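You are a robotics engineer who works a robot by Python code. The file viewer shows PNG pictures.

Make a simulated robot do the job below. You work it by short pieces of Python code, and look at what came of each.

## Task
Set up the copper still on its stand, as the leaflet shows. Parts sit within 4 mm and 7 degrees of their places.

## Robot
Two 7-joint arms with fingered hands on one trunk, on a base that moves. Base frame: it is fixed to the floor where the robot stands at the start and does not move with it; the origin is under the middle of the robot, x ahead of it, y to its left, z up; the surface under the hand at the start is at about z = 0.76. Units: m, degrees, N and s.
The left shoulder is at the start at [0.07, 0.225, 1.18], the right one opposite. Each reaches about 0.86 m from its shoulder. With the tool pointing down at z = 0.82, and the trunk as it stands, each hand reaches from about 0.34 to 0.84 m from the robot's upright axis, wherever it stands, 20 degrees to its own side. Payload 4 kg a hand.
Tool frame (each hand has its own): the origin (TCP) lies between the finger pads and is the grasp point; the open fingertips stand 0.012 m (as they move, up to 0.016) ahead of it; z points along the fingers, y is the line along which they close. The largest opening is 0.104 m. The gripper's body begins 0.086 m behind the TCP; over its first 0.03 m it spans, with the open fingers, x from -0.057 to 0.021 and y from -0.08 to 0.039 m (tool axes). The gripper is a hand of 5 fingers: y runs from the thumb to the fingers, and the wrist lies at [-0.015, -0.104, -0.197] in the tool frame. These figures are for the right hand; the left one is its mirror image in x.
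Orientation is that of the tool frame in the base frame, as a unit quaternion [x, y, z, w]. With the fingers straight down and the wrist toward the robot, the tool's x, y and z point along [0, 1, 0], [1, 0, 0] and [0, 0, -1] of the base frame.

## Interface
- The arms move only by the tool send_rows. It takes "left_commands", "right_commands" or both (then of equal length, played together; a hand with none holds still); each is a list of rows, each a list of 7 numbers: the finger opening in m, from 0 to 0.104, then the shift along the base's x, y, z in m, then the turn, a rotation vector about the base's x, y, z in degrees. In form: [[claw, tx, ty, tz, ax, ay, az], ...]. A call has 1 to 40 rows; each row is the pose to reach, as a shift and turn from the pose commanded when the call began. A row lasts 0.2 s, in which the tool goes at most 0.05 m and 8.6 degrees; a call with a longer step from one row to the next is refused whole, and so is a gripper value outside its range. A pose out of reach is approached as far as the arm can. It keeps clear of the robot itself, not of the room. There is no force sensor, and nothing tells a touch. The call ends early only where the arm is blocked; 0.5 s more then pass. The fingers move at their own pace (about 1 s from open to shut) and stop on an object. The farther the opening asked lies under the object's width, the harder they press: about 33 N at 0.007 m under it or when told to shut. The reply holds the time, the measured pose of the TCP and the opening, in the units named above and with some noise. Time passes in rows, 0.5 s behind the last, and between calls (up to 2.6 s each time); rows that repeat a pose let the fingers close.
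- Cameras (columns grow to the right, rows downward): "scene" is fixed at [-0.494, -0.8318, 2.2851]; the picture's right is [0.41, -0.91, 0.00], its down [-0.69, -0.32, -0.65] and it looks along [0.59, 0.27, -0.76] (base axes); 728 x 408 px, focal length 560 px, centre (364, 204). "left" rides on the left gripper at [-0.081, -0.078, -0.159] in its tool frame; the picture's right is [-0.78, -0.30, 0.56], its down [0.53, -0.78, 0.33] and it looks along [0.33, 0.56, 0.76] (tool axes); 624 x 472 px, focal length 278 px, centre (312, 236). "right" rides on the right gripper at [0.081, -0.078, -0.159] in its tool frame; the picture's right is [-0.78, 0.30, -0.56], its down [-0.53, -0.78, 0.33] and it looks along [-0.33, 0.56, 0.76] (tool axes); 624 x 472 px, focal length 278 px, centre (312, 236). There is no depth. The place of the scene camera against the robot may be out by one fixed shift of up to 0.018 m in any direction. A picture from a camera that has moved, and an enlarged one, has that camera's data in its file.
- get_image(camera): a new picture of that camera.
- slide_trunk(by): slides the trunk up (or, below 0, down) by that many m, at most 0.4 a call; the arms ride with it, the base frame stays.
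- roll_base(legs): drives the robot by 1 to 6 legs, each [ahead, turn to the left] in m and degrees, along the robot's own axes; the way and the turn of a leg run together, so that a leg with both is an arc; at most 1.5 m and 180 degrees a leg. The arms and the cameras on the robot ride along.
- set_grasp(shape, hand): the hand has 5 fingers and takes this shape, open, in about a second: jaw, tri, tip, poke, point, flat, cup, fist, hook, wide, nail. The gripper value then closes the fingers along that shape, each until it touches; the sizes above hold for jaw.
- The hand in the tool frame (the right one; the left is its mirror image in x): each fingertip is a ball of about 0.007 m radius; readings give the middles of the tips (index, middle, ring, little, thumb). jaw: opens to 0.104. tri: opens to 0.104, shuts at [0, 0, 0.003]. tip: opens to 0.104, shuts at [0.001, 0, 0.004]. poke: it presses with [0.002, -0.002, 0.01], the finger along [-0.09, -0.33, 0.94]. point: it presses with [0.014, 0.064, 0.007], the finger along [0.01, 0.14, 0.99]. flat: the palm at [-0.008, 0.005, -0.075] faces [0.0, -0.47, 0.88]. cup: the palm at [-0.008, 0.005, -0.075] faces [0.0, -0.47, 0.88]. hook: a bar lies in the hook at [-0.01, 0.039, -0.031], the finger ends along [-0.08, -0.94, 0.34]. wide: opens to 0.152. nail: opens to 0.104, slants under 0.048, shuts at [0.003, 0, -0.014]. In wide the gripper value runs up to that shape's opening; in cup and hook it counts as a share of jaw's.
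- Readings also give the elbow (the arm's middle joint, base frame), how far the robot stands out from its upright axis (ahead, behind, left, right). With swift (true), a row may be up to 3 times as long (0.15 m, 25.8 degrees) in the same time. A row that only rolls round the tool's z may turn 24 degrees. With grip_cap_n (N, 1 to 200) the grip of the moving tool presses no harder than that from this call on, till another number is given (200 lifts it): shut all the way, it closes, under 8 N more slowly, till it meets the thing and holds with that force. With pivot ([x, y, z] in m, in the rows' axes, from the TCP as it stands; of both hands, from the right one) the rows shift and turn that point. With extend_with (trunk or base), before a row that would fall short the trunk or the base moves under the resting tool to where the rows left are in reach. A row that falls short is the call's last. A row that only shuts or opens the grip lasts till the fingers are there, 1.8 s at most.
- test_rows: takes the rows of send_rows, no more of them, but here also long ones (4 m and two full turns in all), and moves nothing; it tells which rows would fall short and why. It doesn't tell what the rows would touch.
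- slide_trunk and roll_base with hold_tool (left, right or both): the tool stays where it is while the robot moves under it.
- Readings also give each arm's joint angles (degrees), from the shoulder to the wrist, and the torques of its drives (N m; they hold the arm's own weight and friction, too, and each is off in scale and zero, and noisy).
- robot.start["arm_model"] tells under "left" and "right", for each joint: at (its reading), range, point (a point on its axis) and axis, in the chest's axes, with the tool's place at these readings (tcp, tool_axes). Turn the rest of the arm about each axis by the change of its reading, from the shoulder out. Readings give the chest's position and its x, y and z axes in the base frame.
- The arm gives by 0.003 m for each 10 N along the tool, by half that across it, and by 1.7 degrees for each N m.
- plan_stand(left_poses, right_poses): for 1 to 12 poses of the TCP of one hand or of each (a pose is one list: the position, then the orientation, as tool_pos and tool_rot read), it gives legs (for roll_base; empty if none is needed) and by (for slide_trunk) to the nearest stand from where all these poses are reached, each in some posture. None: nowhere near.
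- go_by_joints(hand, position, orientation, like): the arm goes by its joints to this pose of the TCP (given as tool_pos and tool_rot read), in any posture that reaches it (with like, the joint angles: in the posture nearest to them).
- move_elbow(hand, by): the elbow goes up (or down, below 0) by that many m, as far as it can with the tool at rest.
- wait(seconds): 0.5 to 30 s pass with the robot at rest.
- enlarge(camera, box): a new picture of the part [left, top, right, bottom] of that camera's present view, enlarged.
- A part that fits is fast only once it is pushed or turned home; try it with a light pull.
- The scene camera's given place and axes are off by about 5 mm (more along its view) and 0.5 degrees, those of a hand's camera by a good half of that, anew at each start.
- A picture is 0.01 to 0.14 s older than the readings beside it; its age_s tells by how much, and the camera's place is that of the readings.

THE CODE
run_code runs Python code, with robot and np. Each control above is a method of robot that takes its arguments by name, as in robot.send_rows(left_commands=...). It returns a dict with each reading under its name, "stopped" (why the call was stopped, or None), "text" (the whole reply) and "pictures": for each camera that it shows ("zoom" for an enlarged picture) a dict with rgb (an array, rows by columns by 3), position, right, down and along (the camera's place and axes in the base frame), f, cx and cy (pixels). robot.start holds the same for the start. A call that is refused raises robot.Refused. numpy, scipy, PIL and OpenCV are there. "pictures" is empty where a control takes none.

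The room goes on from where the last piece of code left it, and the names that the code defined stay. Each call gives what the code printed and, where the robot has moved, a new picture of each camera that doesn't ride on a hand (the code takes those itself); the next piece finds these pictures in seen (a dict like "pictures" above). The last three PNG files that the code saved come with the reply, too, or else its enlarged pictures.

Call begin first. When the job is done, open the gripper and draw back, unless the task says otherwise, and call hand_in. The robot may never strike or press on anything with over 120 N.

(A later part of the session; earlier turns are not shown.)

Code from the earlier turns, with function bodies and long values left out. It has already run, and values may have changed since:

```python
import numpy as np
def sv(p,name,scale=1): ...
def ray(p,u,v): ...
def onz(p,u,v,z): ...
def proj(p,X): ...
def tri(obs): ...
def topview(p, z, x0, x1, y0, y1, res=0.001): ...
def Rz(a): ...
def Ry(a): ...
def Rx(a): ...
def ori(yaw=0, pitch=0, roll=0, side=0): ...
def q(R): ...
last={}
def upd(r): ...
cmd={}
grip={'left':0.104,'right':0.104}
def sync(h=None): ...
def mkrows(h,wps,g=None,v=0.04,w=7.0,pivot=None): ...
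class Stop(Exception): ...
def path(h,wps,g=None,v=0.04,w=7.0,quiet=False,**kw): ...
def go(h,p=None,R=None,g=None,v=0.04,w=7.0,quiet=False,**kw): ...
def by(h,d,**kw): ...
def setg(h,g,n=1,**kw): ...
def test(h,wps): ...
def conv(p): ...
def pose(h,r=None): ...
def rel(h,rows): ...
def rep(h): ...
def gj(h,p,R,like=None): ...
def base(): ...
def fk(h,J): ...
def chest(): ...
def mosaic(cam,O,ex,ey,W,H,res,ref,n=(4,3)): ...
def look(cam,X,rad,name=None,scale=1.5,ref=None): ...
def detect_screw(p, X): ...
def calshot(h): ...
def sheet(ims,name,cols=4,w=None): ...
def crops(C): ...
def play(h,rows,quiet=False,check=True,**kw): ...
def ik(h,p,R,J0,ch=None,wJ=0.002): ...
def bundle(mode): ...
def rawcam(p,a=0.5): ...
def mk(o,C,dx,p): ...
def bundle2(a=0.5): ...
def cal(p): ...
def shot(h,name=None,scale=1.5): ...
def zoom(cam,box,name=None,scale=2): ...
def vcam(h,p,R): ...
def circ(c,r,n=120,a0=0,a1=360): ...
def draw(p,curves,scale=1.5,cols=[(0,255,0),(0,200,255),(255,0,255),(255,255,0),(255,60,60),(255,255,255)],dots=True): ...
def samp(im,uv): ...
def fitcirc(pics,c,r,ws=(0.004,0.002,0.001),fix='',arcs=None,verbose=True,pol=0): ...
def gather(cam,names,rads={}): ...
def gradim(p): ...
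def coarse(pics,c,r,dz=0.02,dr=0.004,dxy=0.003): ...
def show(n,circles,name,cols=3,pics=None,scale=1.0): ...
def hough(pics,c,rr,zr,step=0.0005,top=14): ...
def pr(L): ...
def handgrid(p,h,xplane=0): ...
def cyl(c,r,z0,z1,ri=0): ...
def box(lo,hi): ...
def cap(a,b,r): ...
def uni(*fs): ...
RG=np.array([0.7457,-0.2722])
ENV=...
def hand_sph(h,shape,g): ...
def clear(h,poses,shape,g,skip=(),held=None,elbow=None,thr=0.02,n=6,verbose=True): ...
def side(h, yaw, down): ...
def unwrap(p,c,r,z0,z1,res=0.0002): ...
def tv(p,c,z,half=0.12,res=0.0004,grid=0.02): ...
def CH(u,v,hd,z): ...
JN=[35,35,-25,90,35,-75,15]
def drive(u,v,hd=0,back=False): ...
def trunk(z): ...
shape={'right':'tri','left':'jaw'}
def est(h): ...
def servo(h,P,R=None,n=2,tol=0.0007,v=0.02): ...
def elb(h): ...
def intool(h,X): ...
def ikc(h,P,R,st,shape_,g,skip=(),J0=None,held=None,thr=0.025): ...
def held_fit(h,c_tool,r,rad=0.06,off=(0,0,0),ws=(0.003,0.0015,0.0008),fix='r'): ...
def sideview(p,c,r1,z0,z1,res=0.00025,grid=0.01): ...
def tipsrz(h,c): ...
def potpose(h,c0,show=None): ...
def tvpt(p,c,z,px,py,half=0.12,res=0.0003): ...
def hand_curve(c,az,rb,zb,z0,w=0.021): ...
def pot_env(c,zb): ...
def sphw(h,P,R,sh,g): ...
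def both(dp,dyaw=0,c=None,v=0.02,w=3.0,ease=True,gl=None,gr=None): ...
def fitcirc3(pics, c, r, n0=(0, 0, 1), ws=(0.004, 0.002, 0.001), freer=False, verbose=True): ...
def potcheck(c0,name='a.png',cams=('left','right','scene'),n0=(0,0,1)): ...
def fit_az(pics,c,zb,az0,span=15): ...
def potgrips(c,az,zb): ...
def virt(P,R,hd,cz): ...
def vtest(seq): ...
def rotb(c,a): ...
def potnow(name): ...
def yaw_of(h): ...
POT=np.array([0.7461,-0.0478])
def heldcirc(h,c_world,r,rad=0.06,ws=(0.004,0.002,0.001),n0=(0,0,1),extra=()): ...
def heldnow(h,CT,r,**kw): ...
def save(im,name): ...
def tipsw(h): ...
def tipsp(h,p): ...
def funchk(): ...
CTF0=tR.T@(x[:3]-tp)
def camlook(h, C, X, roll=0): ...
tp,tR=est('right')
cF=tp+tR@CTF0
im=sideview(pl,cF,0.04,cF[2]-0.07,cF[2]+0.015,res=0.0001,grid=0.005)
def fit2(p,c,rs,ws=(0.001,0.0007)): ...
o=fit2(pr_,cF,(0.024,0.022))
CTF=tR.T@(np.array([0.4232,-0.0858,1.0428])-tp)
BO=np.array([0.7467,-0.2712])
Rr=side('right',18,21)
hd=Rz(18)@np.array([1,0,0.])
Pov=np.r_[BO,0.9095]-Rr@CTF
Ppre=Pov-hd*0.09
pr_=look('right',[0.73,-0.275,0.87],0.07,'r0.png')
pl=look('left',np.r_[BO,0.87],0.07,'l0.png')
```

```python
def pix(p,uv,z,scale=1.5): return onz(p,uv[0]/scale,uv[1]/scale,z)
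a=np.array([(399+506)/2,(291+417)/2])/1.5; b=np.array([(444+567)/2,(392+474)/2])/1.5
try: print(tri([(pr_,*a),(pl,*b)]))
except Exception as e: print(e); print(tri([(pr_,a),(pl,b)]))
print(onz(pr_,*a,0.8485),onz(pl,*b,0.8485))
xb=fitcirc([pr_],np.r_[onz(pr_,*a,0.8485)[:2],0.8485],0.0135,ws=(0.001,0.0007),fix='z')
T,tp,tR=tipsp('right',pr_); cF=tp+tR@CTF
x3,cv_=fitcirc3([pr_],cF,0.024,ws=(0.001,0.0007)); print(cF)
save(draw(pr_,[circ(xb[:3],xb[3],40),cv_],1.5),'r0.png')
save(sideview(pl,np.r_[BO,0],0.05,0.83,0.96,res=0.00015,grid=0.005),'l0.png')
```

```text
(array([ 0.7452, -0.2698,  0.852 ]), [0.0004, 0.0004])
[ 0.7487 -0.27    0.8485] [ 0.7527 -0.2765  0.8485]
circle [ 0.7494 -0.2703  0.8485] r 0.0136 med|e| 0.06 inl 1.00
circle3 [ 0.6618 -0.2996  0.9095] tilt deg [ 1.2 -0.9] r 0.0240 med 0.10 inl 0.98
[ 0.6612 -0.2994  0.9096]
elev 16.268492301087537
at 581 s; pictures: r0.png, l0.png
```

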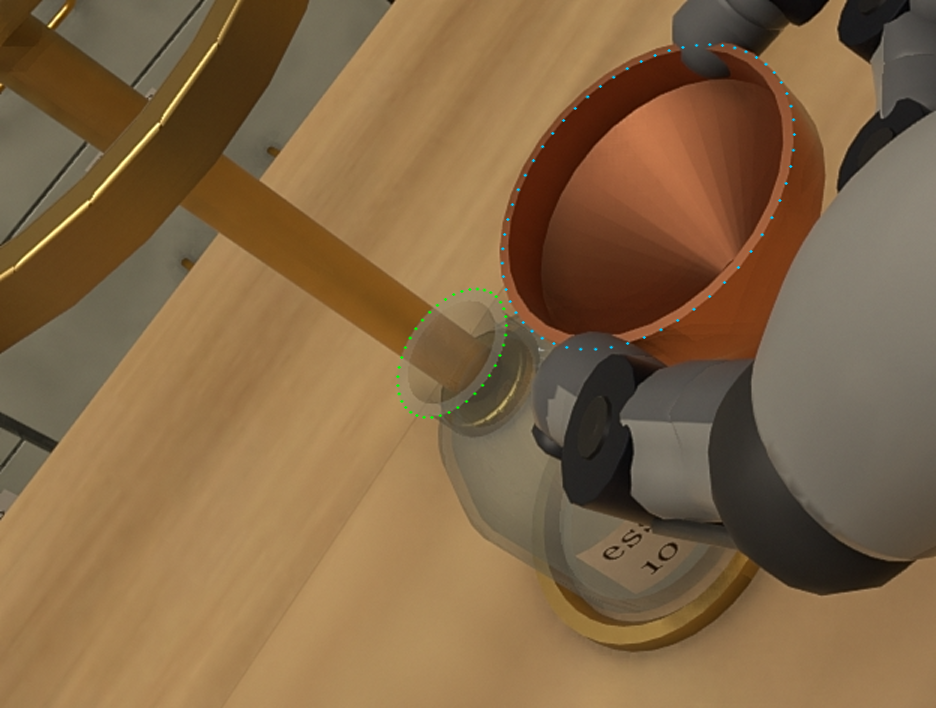

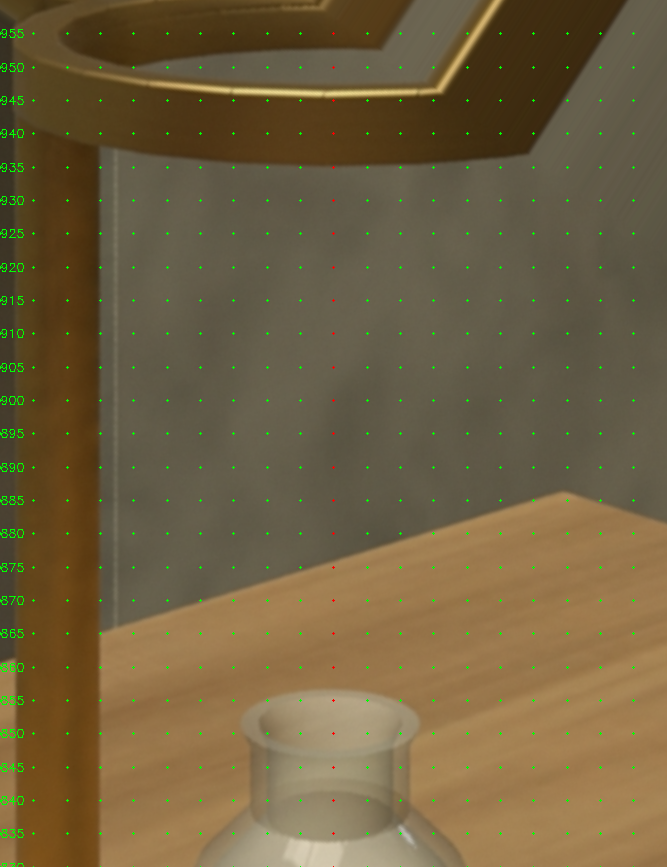

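```python
BO=np.array([0.7462,-0.2702])
Pov=np.r_[BO,0.9125]-Rr@CTF
go('right',Ppre+[0,0,0.003]+(cmd['right'][0]-Ppre),v=0.003,quiet=True)
go('right',Pov-hd*0.028,v=0.008)
servo('right',Pov-hd*0.028,Rr,n=1)
pl=look('left',np.r_[BO-0.02*hd[:2],0.895],0.08)
save(sideview(pl,np.r_[BO-0.02*hd[:2],0],0.08,0.83,0.97,res=0.00015,grid=0.005),'l0.png')
pr_=look('right',[0.73,-0.275,0.90],0.08,'r0.png')
```

```text
right pos [ 0.7174 -0.2827  0.9089] err mm [ 1.5 -1.7 -1.6] rot err [ 0.4 -0.  -0.2] gap 0.0407 J [17.0, 20.2, -39.8, 95.5, -42.9, -66.9, 153.3] elb [ 0.2707 -0.4441  0.953 ]
servo err mm [ 0.  -0.3 -0.3] rot [-0.4  0.   0.2]
elev 16.059953470358213
at 585 s; pictures: scene, l0.png, r0.png
```

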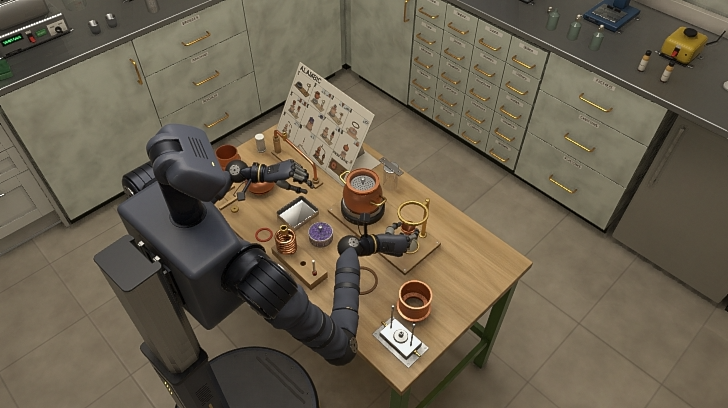

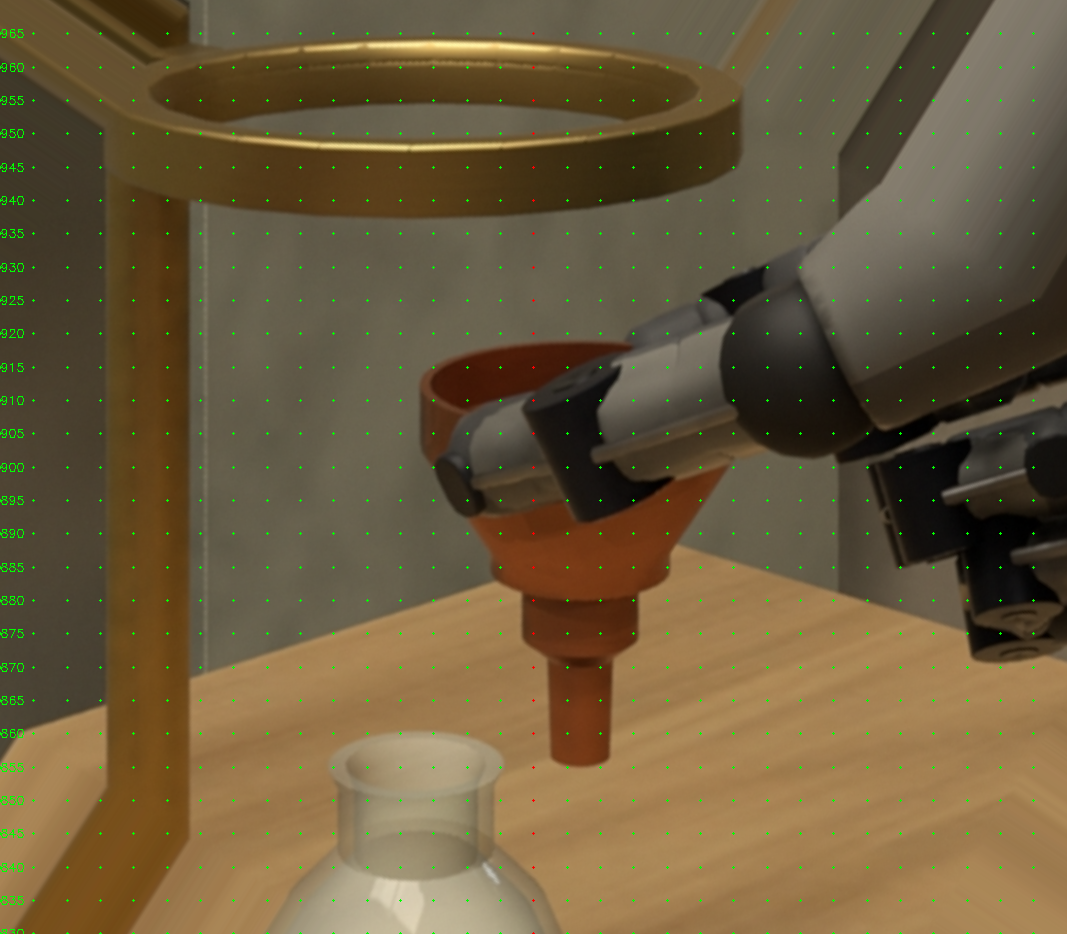

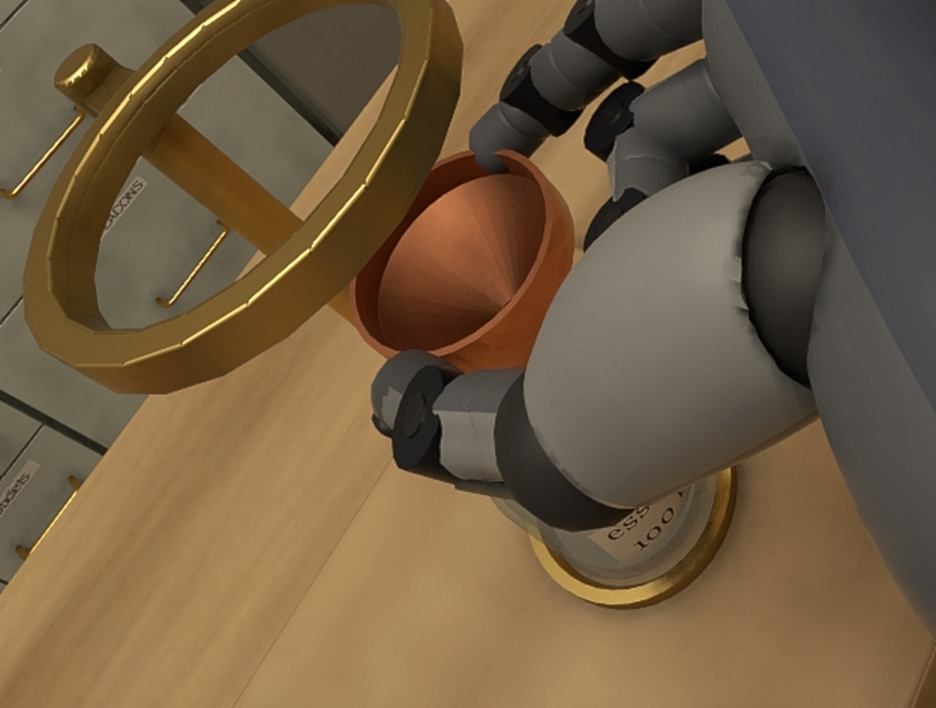

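```python
by('right',hd*0.028,v=0.004)
upd(robot.wait(seconds=0.5))
def funview():
    pl=look('left',np.r_[BO,0.895],0.08)
    a=sideview(pl,np.r_[BO,0],0.055,0.83,0.965,res=0.00015,grid=0.005)
    pr_=look('right',[0.745,-0.272,0.91],0.07)
    T,tp,tR=tipsp('right',pr_); cF=tp+tR@CTF; print('funnel',cF,'off',np.round((cF[:2]-BO)*1000,1))
    b=draw(pr_,[circ(np.r_[RG[:2],0.9543],0.049,60),circ(cF,0.024,40)],1.5)
    save(a,'l0.png'); save(b,'r0.png')
funview()
```

```text
right pos [ 0.7408 -0.2712  0.9103] err mm [ 0.1  0.3 -1.7] rot err [ 0.2 -0.1  0.2] gap 0.0407 J [21.0, 17.8, -40.4, 89.9, -42.5, -65.4, 153.1] elb [ 0.2914 -0.4326  0.9565]
elev 16.027726305397934
funnel [ 0.7453 -0.2691  0.9124] off [-0.9  1.1]
at 587 s; pictures: scene, l0.png, r0.png
```

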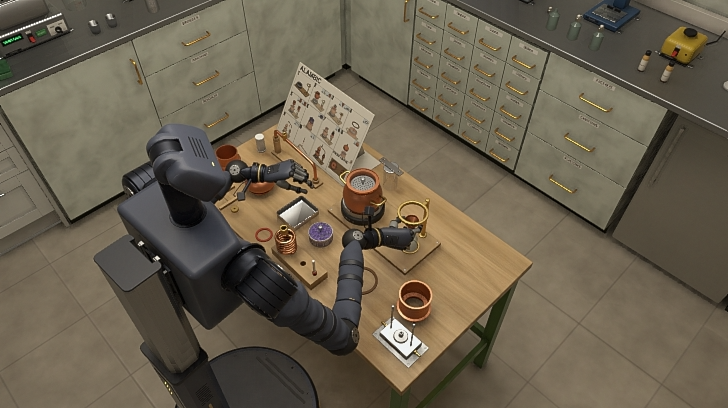

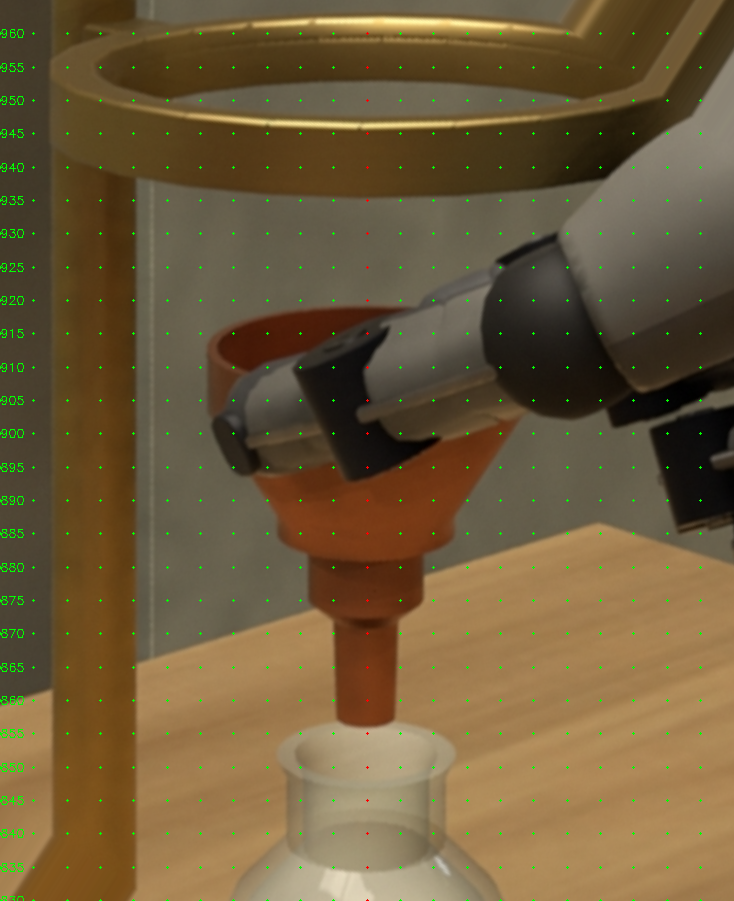

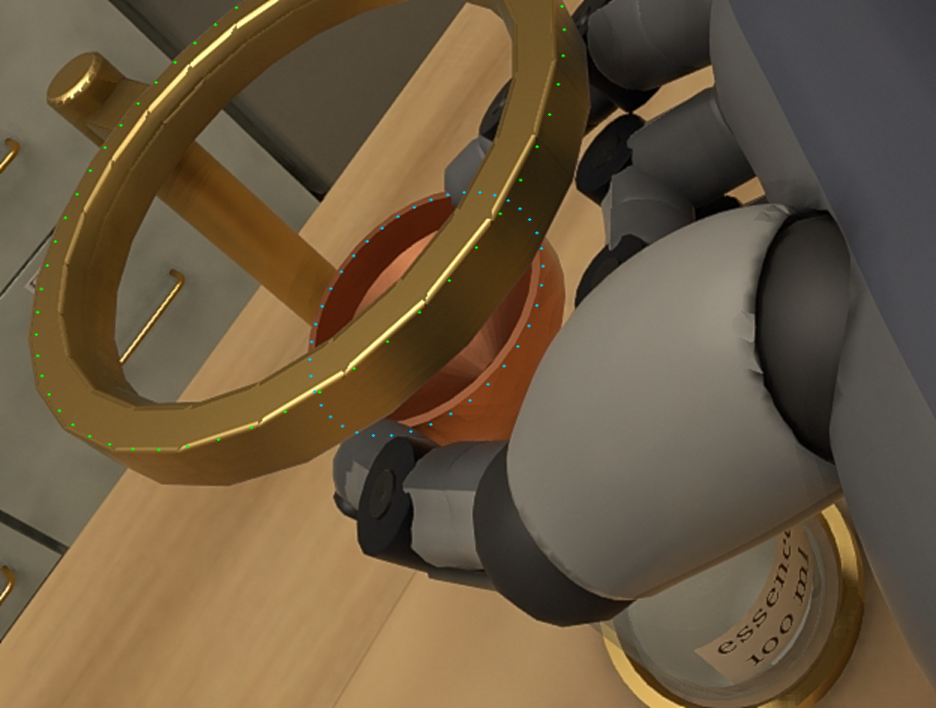

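```python
by('right',[0.0006,-0.0008,-0.019],v=0.003)
upd(robot.wait(seconds=0.5))
funview()
s=look('scene',np.r_[BO,0.87],0.06,'s0.png')
```

```text
right pos [ 0.7419 -0.2722  0.8914] err mm [ 0.5  0.1 -1.6] rot err [-0.  -0.1  0.1] gap 0.0407 J [20.4, 17.2, -40.6, 86.9, -44.4, -63.5, 155.6] elb [ 0.2852 -0.4256  0.9549]
elev 16.027774797398724
funnel [ 0.7463 -0.2697  0.8948] off [0.1 0.5]
at 589 s; pictures: scene, l0.png, r0.png, s0.png
```

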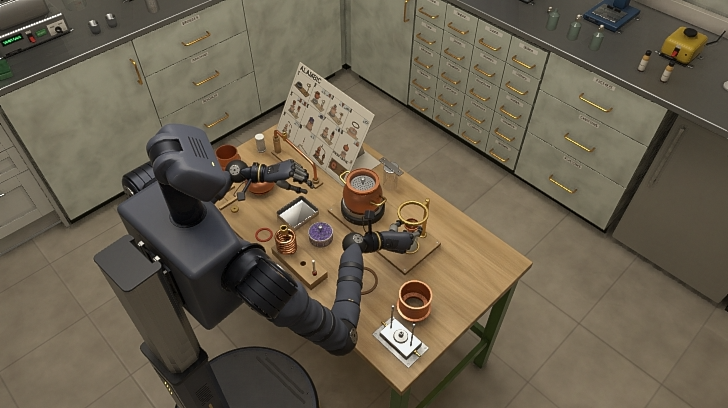

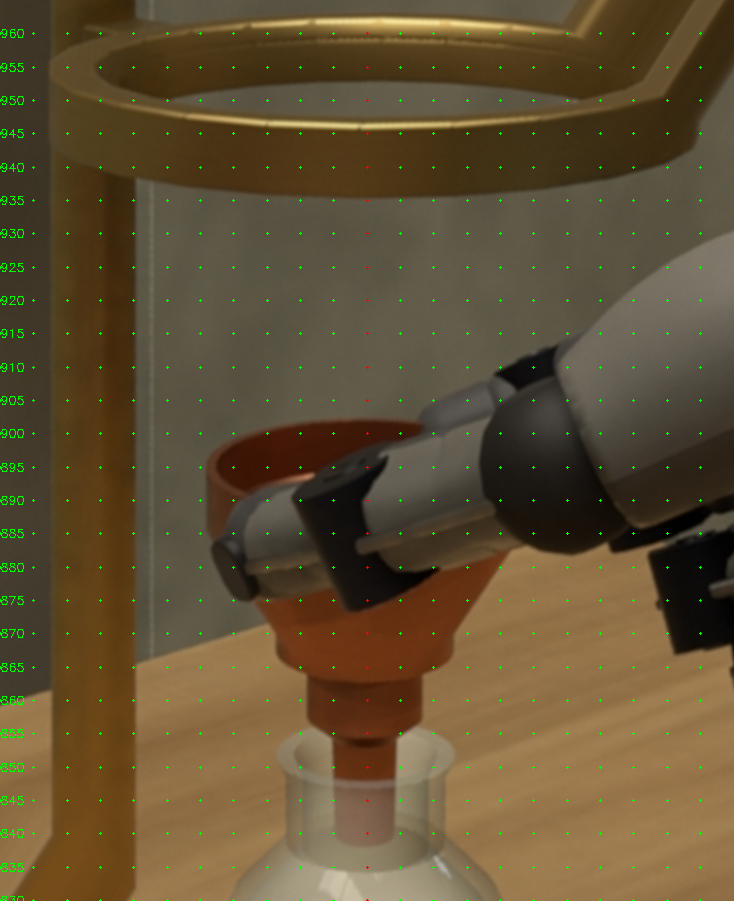

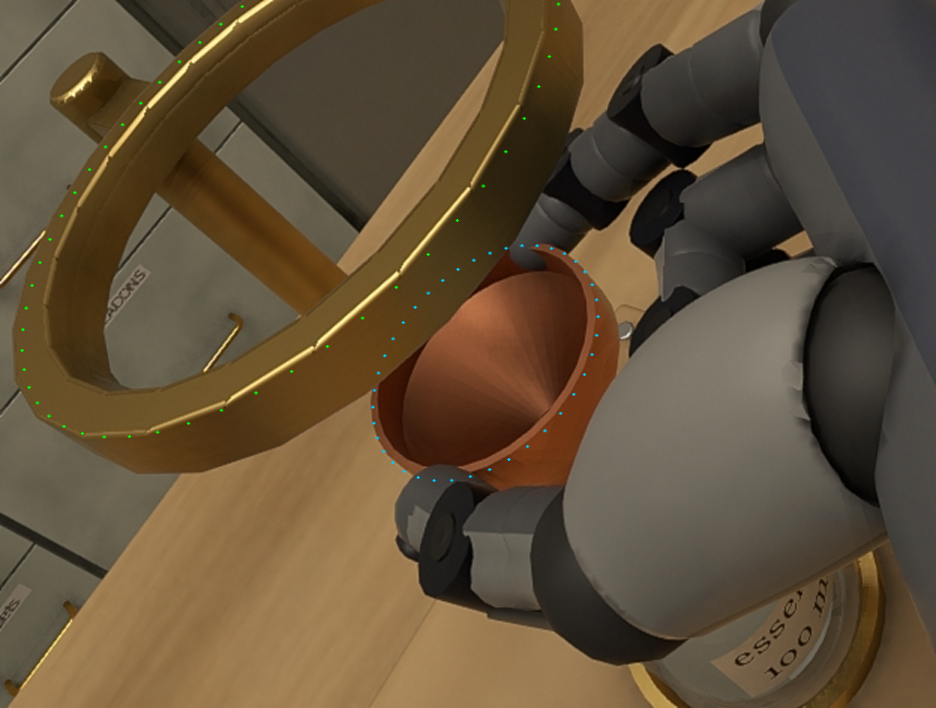

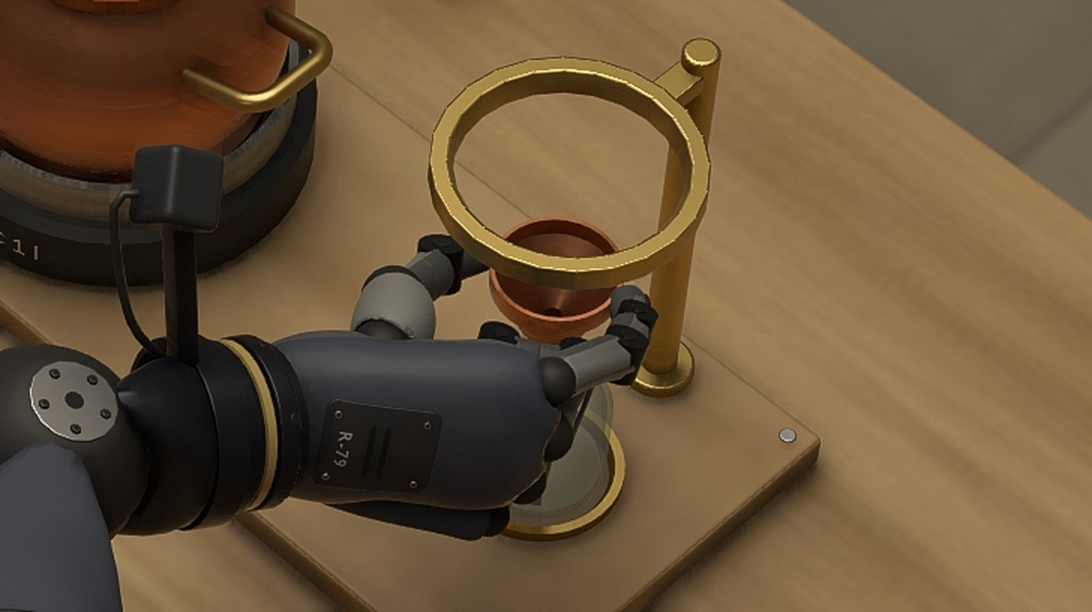

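```python
by('right',[0.0,-0.0003,-0.0142],v=0.002)
upd(robot.wait(seconds=0.5))
funview()
```

```text
right pos [ 0.7418 -0.2728  0.8779] err mm [ 0.4 -0.2 -0.9] rot err [ 0.  -0.2  0.1] gap 0.0407 J [19.9, 16.6, -40.8, 84.5, -46.1, -62.0, 157.9] elb [ 0.286  -0.4255  0.9547]
elev 16.027778100764348
funnel [ 0.7453 -0.27    0.8802] off [-0.9  0.2]
at 592 s; pictures: scene, l0.png, r0.png
```

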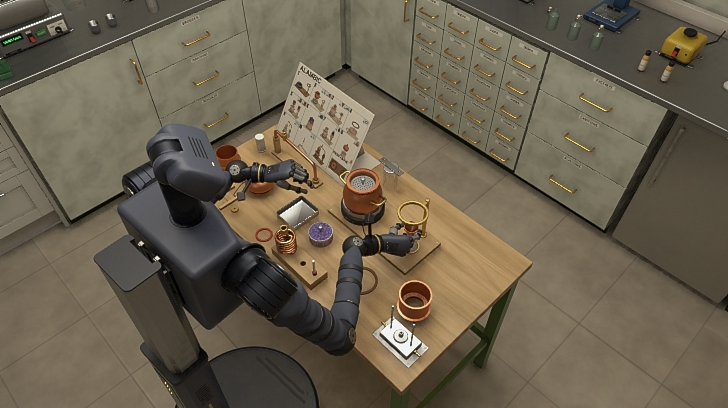

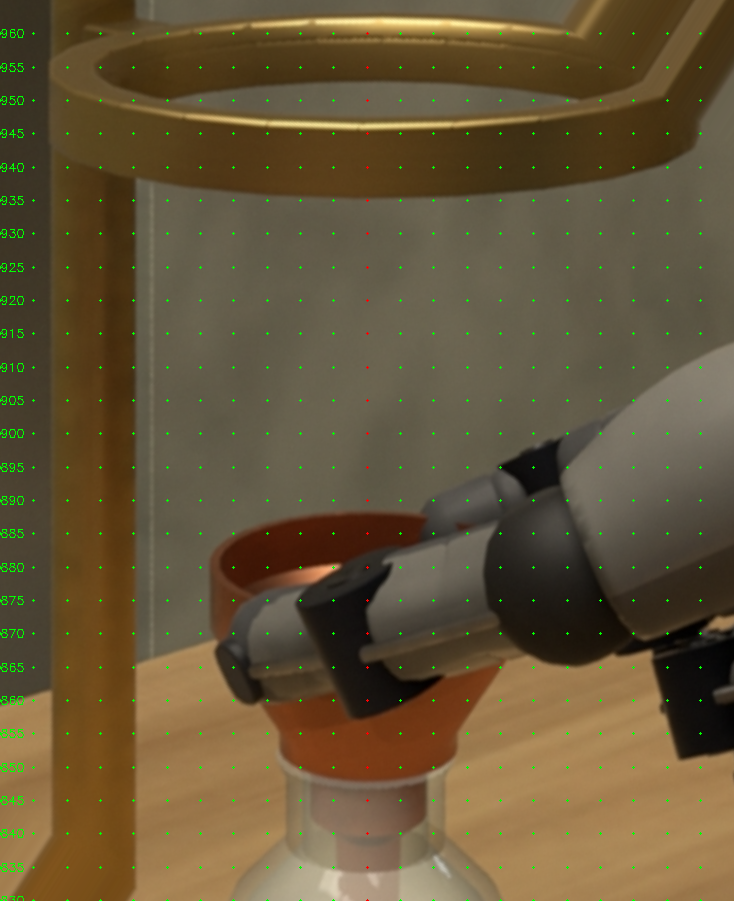

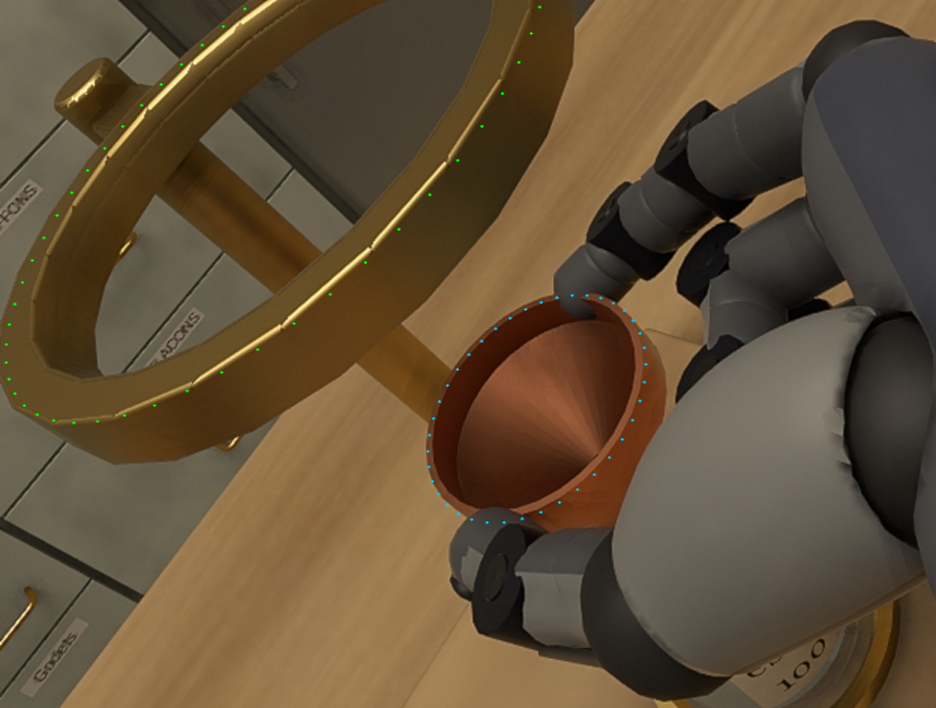

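```python
setg('right',0.048,n=2,quiet=True)
go('right',cmd['right'][0]-hd*0.002,g=0.058,v=0.002,quiet=True)
setg('right',0.062,n=2,quiet=True)
by('right',-hd*0.02,v=0.005,quiet=True)
by('right',-hd*0.07+[0,0,0.02],v=0.015)
pl=look('left',np.r_[BO,0.85],0.08)
save(sideview(pl,np.r_[BO,0],0.055,0.76,0.90,res=0.00015,grid=0.005),'l0.png')
pr_=look('right',np.r_[BO,0.87],0.05)
x3,cv_=fitcirc3([pr_],np.r_[BO,0.879],0.024,ws=(0.001,0.0007))
save(draw(pr_,[cv_]),'r0.png')
ENV['funnel']=cyl(BO,0.024,0.85,0.88)
```

```text
right pos [ 0.6545 -0.3014  0.9006] err mm [ 0.7 -0.4  1.8] rot err [ 0.1 -0.2  0.1] gap 0.0612 J [7.5, 25.8, -39.8, 106.0, -45.9, -69.2, 155.3] elb [ 0.2219 -0.4816  0.95  ]
elev 22.8744472116606
circle3 [ 0.7455 -0.2699  0.8783] tilt deg [-4.3  0.1] r 0.0240 med 0.10 inl 0.96
at 597 s; pictures: scene, l0.png, r0.png
```

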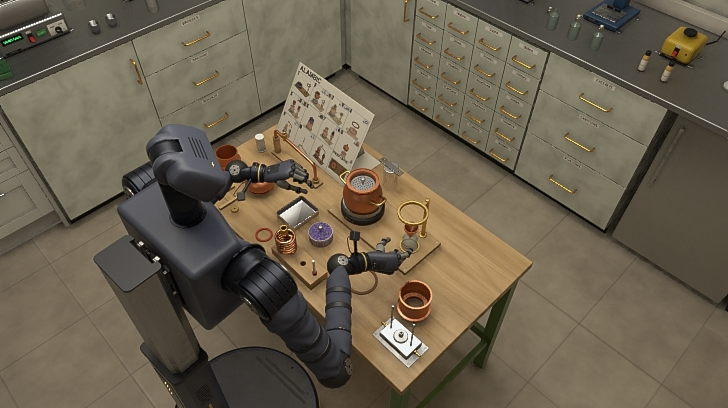

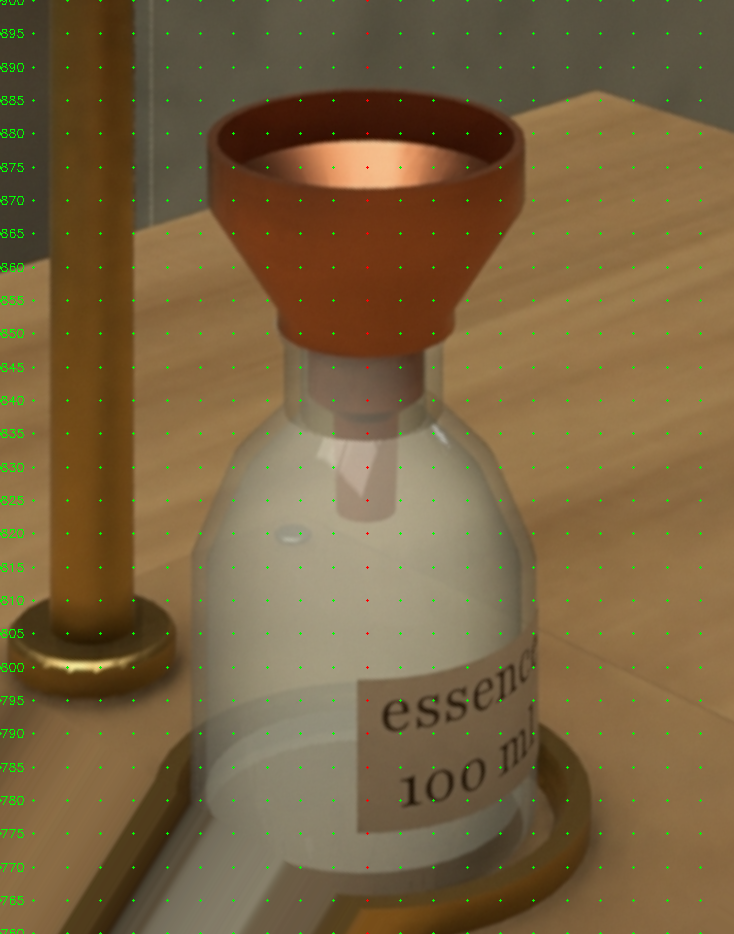

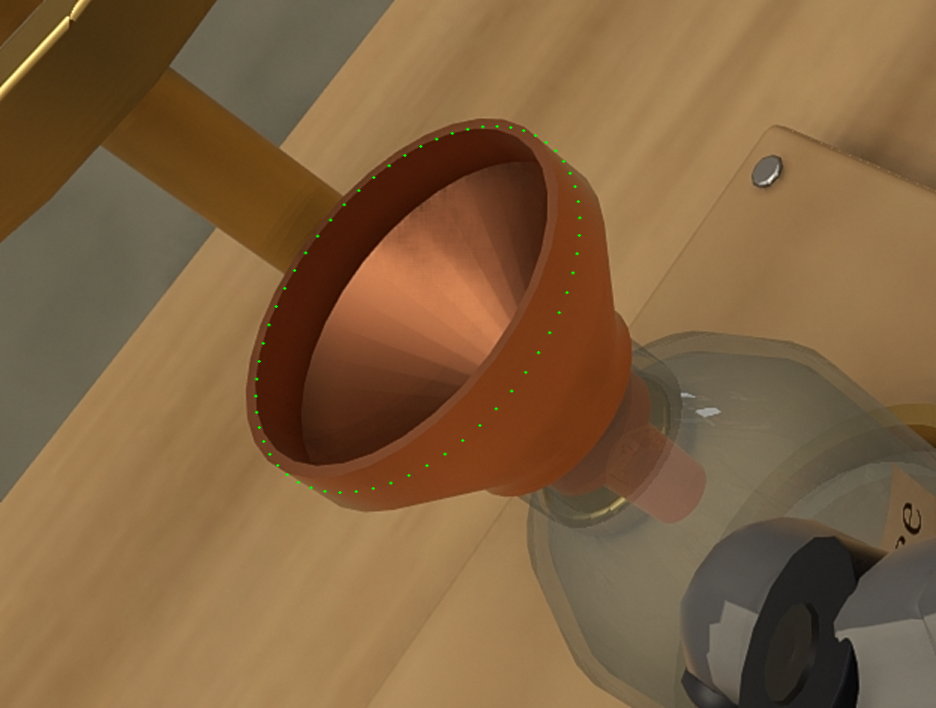

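```python
print(last['trunk travel left (down, up)'],chest()[0],JN)
GA=np.array([0.5402,-0.2511]); print(POT,RG)
for st in [(0.072,-0.133,3.5,1.25),(0.072,-0.133,3.5,1.35),(0.17,-0.133,3.5,1.3)]:
    print(st)
    for yaw in (10,30):
        d=Rz(yaw)@np.array([1,0,0.])
        ikc('right',np.r_[GA,0.77]-d*0.0485,ori(yaw),st,'nail',0.02,skip=('gask','table'))
        ikc('right',np.r_[POT[:2],0.96]-d*0.0485,ori(yaw),st,'nail',0.02,skip=('gask',))
test('right',[([0.58,-0.29,1.0],None),([0.52,-0.27,1.0],ori(15))])
```

```text
[-0.745, 0.195] [ 0.0747 -0.1303  1.2495] [35, 35, -25, 90, 35, -75, 15]
[ 0.7461 -0.0478] [ 0.7457 -0.2722]
(0.072, -0.133, 3.5, 1.25)
  J [ -4.  28. -33. 116.  -0. -65.  37.] e 0.0 0.0 elb [ 0.1616 -0.5002  0.9541] clear: cart 14mm @0.00 [  3 -40 -53]
  J [ 49.  -2. -44.  78.  10. -85.  38.] e 0.0 0.0 elb [ 0.4117 -0.3113  1.0457] clear: free
  J [  0.  38. -34. 114.  21. -54.  17.] e 0.0 0.0 elb [ 0.1847 -0.548   0.9847] clear: cart 8mm @0.00 [  3 -40 -53]
  J [ 50.   4. -42.  78.  25. -78.  17.] e 0.0 0.0 elb [ 0.4174 -0.3452  1.0487] clear: free
(0.072, -0.133, 3.5, 1.35)
  J [ -7.  21. -31.  97.  -6. -48.  35.] e 0.0 0.0 elb [ 0.1428 -0.4633  1.0387] clear: cart 14mm @0.00 [  3 -40 -53]
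  J [ 42.  -3. -45.  69.   4. -72.  39.] e 0.0 0.0 elb [ 0.3826 -0.3087  1.1141] clear: free
  J [ -1.  32. -36.  95.  18. -39.  12.] e 0.0 0.0 elb [ 0.1766 -0.515   1.0627] clear: cart 8mm @0.00 [  3 -40 -53]
  J [ 43.   3. -43.  70.  21. -65.  14.] e 0.0 0.0 elb [ 0.3898 -0.3407  1.1174] clear: free
(0.17, -0.133, 3.5, 1.3)
  J [-22.  26. -32. 118. -15. -54.  41.] e 0.0 0.0 elb [ 0.1631 -0.4964  1.0162] clear: cart 14mm @0.00 [  3 -40 -53]
  J [ 34.   1. -49.  96.   1. -91.  44.] e 0.0 0.0 elb [ 0.4493 -0.3327  1.0347] clear: free
  J [-18.  37. -32. 117.   6. -45.  21.] e 0.0 0.0 elb [ 0.1963 -0.5486  1.0397] clear: cart 8mm @0.00 [  3 -40 -53]
  J [ 36.   8. -47.  98.  17. -82.  25.] e 0.0 0.0 elb [ 0.4572 -0.374   1.0407] clear: free
every row is in reach
right fingertips at the last pose, as now bent (base frame): [[0.425, -0.445, 0.995], [0.383, -0.449, 1.046], [0.377, -0.465, 1.054], [0.375, -0.476, 1.06], [0.348, -0.436, 0.996]]
at 597 s; pictures: scene
```

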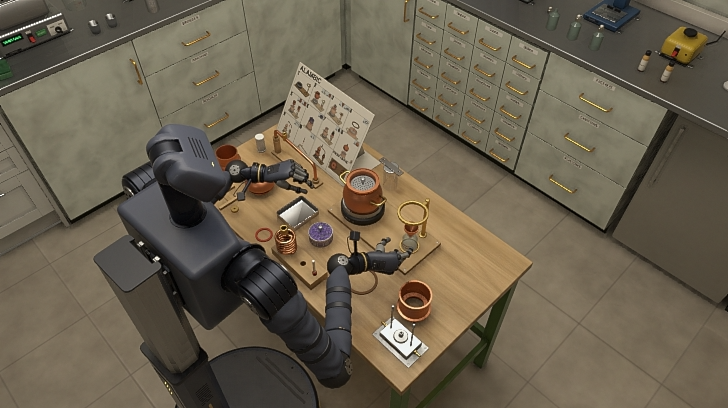

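```python
path('right',[([0.60,-0.29,0.98],None)],v=0.03,quiet=True)
trunk(1.35)
path('right',[([0.58,-0.26,1.03],ori(10))],v=0.03,w=7)
upd(robot.set_grasp(shape='nail',hand='right')); grip['right']=0.104; shape['right']='nail' if isinstance(shape,dict) else None
setg('right',0.02,n=2)
print(last['right_fingertips'])
Rg=ori(10); d=Rz(10)@np.array([1,0,0.])
Pg=np.r_[GA,0.77]+d*0.0485
go('right',Pg+[0,0,0.05],Rg,v=0.03)
servo('right',Pg+[0,0,0.05],Rg)
pr_=look('right',np.r_[GA,0.765],0.075,'r0.png')
```

```text
trunk [ 0.0745 -0.1312  1.3489] None
right pos [ 0.5808 -0.2608  1.0314] err mm [ 0.8 -0.8  1.4] rot err [ 0.2  0.  -0.1] gap 0.0615 J [42.6, 46.5, -57.8, 121.4, 30.0, -79.6, 56.6] elb [ 0.3443 -0.5666  1.1787]
right pos [ 0.5808 -0.2611  1.0314] err mm [ 0.8 -1.1  1.4] rot err [ 0.2  0.  -0.1] gap 0.0205 J [42.6, 46.5, -57.8, 121.4, 30.1, -79.6, 56.5] elb [ 0.3443 -0.5666  1.1787]
[[0.0025, 0.0159, -0.0132], [-0.0092, -0.0042, -0.0478], [-0.0251, -0.0063, -0.0565], [-0.036, -0.0085, -0.0622], [0.0023, -0.018, -0.0152]]
right pos [ 0.5878 -0.2436  0.822 ] err mm [-0.1 -0.9  2. ] rot err [ 0.2  0.  -0.1] gap 0.0206 J [28.8, 35.0, -66.2, 92.2, 8.8, -53.3, 60.7] elb [ 0.3092 -0.5174  1.1081]
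servo err mm [-0.2  0.7  0.1] rot [-0.2  0.3  0.4]
at 611 s; pictures: scene, r0.png
```

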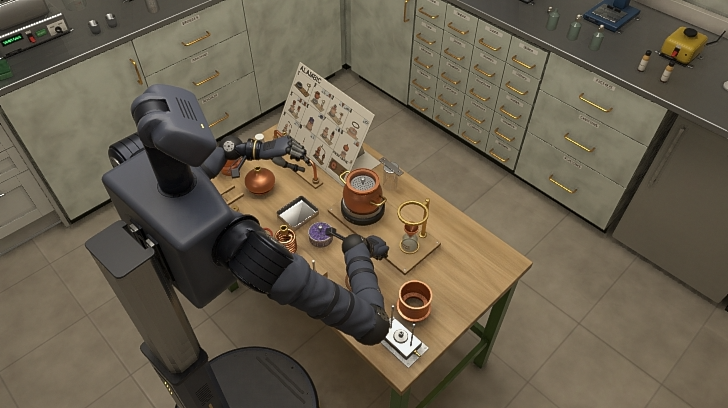

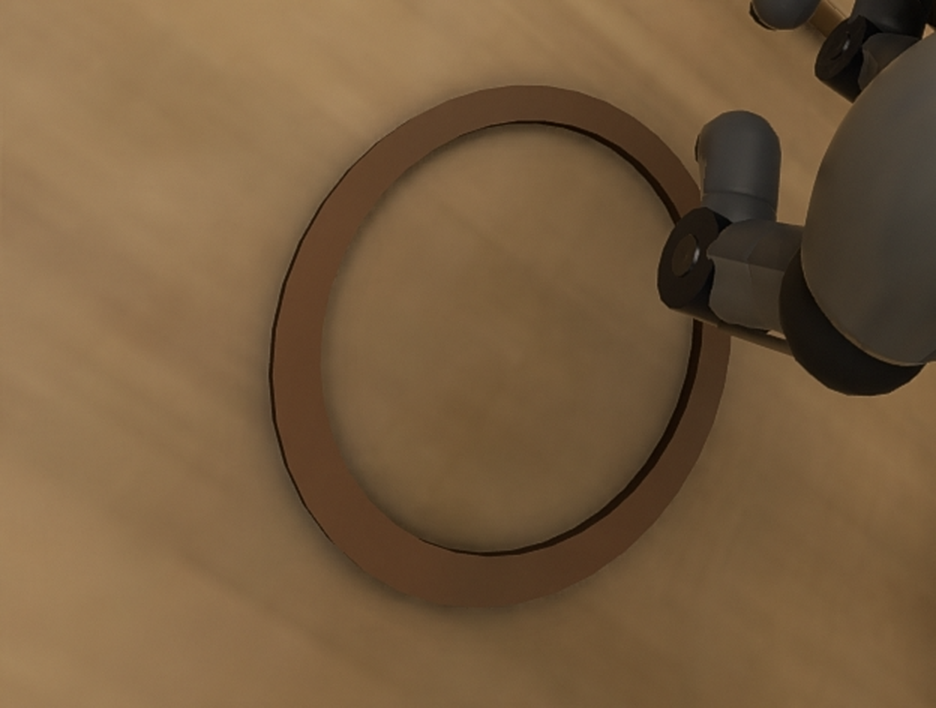

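```python
go('left',[0.56,-0.03,0.99],ori(-70,40),v=0.03)
pl=look('left',np.r_[GA+0.02*d[:2],0.79],0.075,'l0.png')
for z in (0.764,):
    xo=fitcirc([pr_],np.r_[GA,z],0.053,ws=(0.002,0.001),fix='z',arcs=[(-100,60)])
    xo=fitcirc([pr_],np.r_[GA,z],0.053,ws=(0.002,0.001),fix='z')
    xi=fitcirc([pr_],np.r_[GA,z],0.044,ws=(0.002,0.001),fix='z')
im=tv(pr_,GA,0.764,half=0.06,res=0.00015,grid=0.01); save(im,'r0.png')
```

```text
left pos [ 0.5617 -0.0286  0.9908] err mm [1.7 1.4 0.8] rot err [-0.1  0.2 -0.1] gap 0.0173 J [11.3, 22.2, -14.9, 92.5, 95.3, -62.1, -73.7] elb [0.2006 0.2236 1.052 ]
circle [ 0.5407 -0.2508  0.764 ] r 0.0532 med|e| 0.04 inl 1.00
circle [ 0.5405 -0.2506  0.764 ] r 0.0533 med|e| 0.13 inl 1.00
circle [ 0.5403 -0.2515  0.764 ] r 0.0439 med|e| 0.18 inl 0.87
at 612 s; pictures: scene, l0.png, r0.png
```

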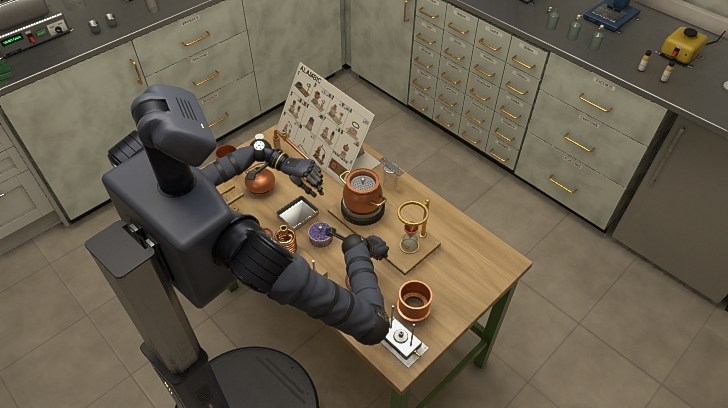

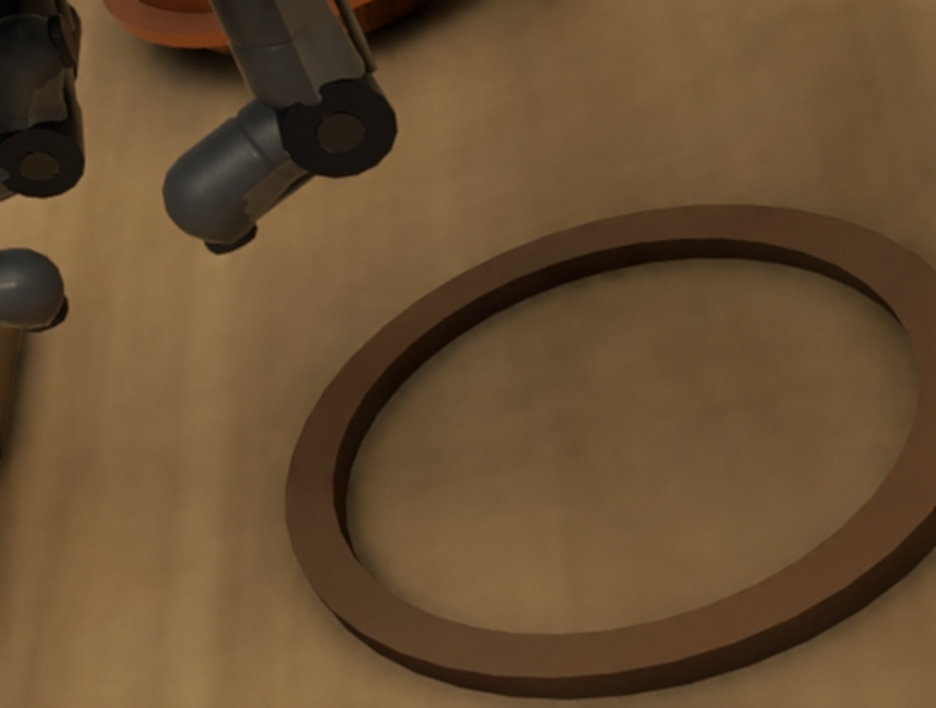

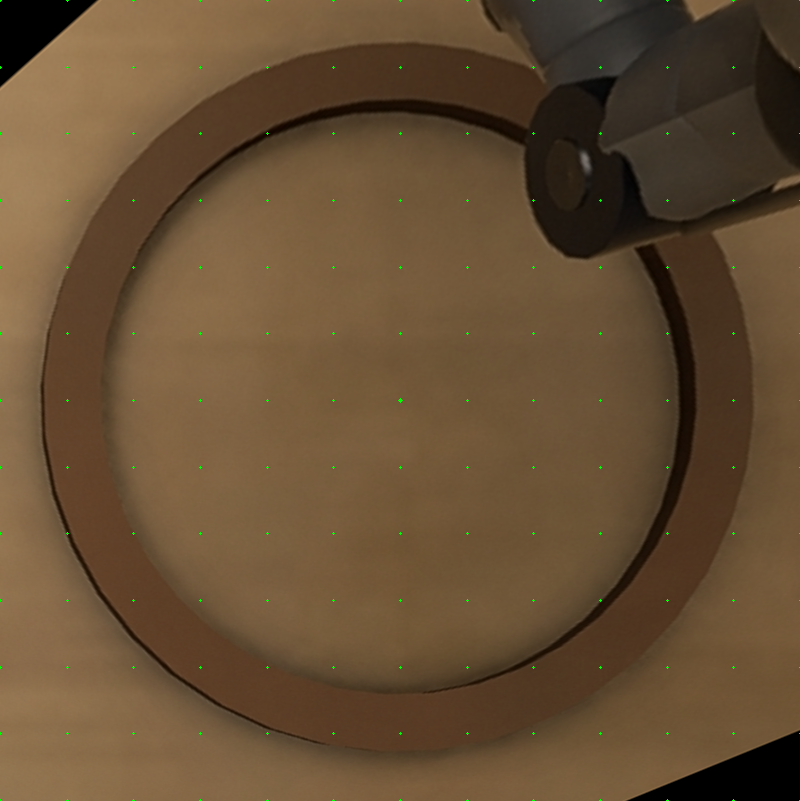

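```python
GA=np.array([0.5404,-0.2508])
def tipmid(h): 
    t=np.array(last[h+'_fingertips']); return (t[0]+t[4])/2
tm=np.array([0.0024,-0.001,-0.0142])
Cb=np.r_[GA,0]+d*0.0487
Pg=Cb+[0,0,0.76+0.009+0.008]-Rg@tm
go('right',Pg,Rg,v=0.01); servo('right',Pg,Rg)
pl=look('left',Cb+[0,0,0.775],0.03)
T=tipsw('right'); print(T[0],T[4])
save(sideview(pl,Cb,0.04,0.75,0.80,res=0.0001,grid=0.005),'l0.png')
pr_=look('right',Cb+[0,0,0.77],0.03,'r0.png')
```

```text
right pos [ 0.5891 -0.2454  0.7648] err mm [-0.7 -0.8  2. ] rot err [ 0.3 -0.   0. ] gap 0.0206 J [26.5, 30.6, -66.9, 80.6, 4.6, -44.7, 62.2] elb [ 0.3059 -0.4962  1.0932]
servo err mm [ 0.8 -1.  -1. ] rot [-0.4 -0.   0. ]
[ 0.6061 -0.2392  0.776 ] [ 0.5724 -0.2463  0.777 ]
elev 37.74102881052572
at 616 s; pictures: scene, l0.png, r0.png
```

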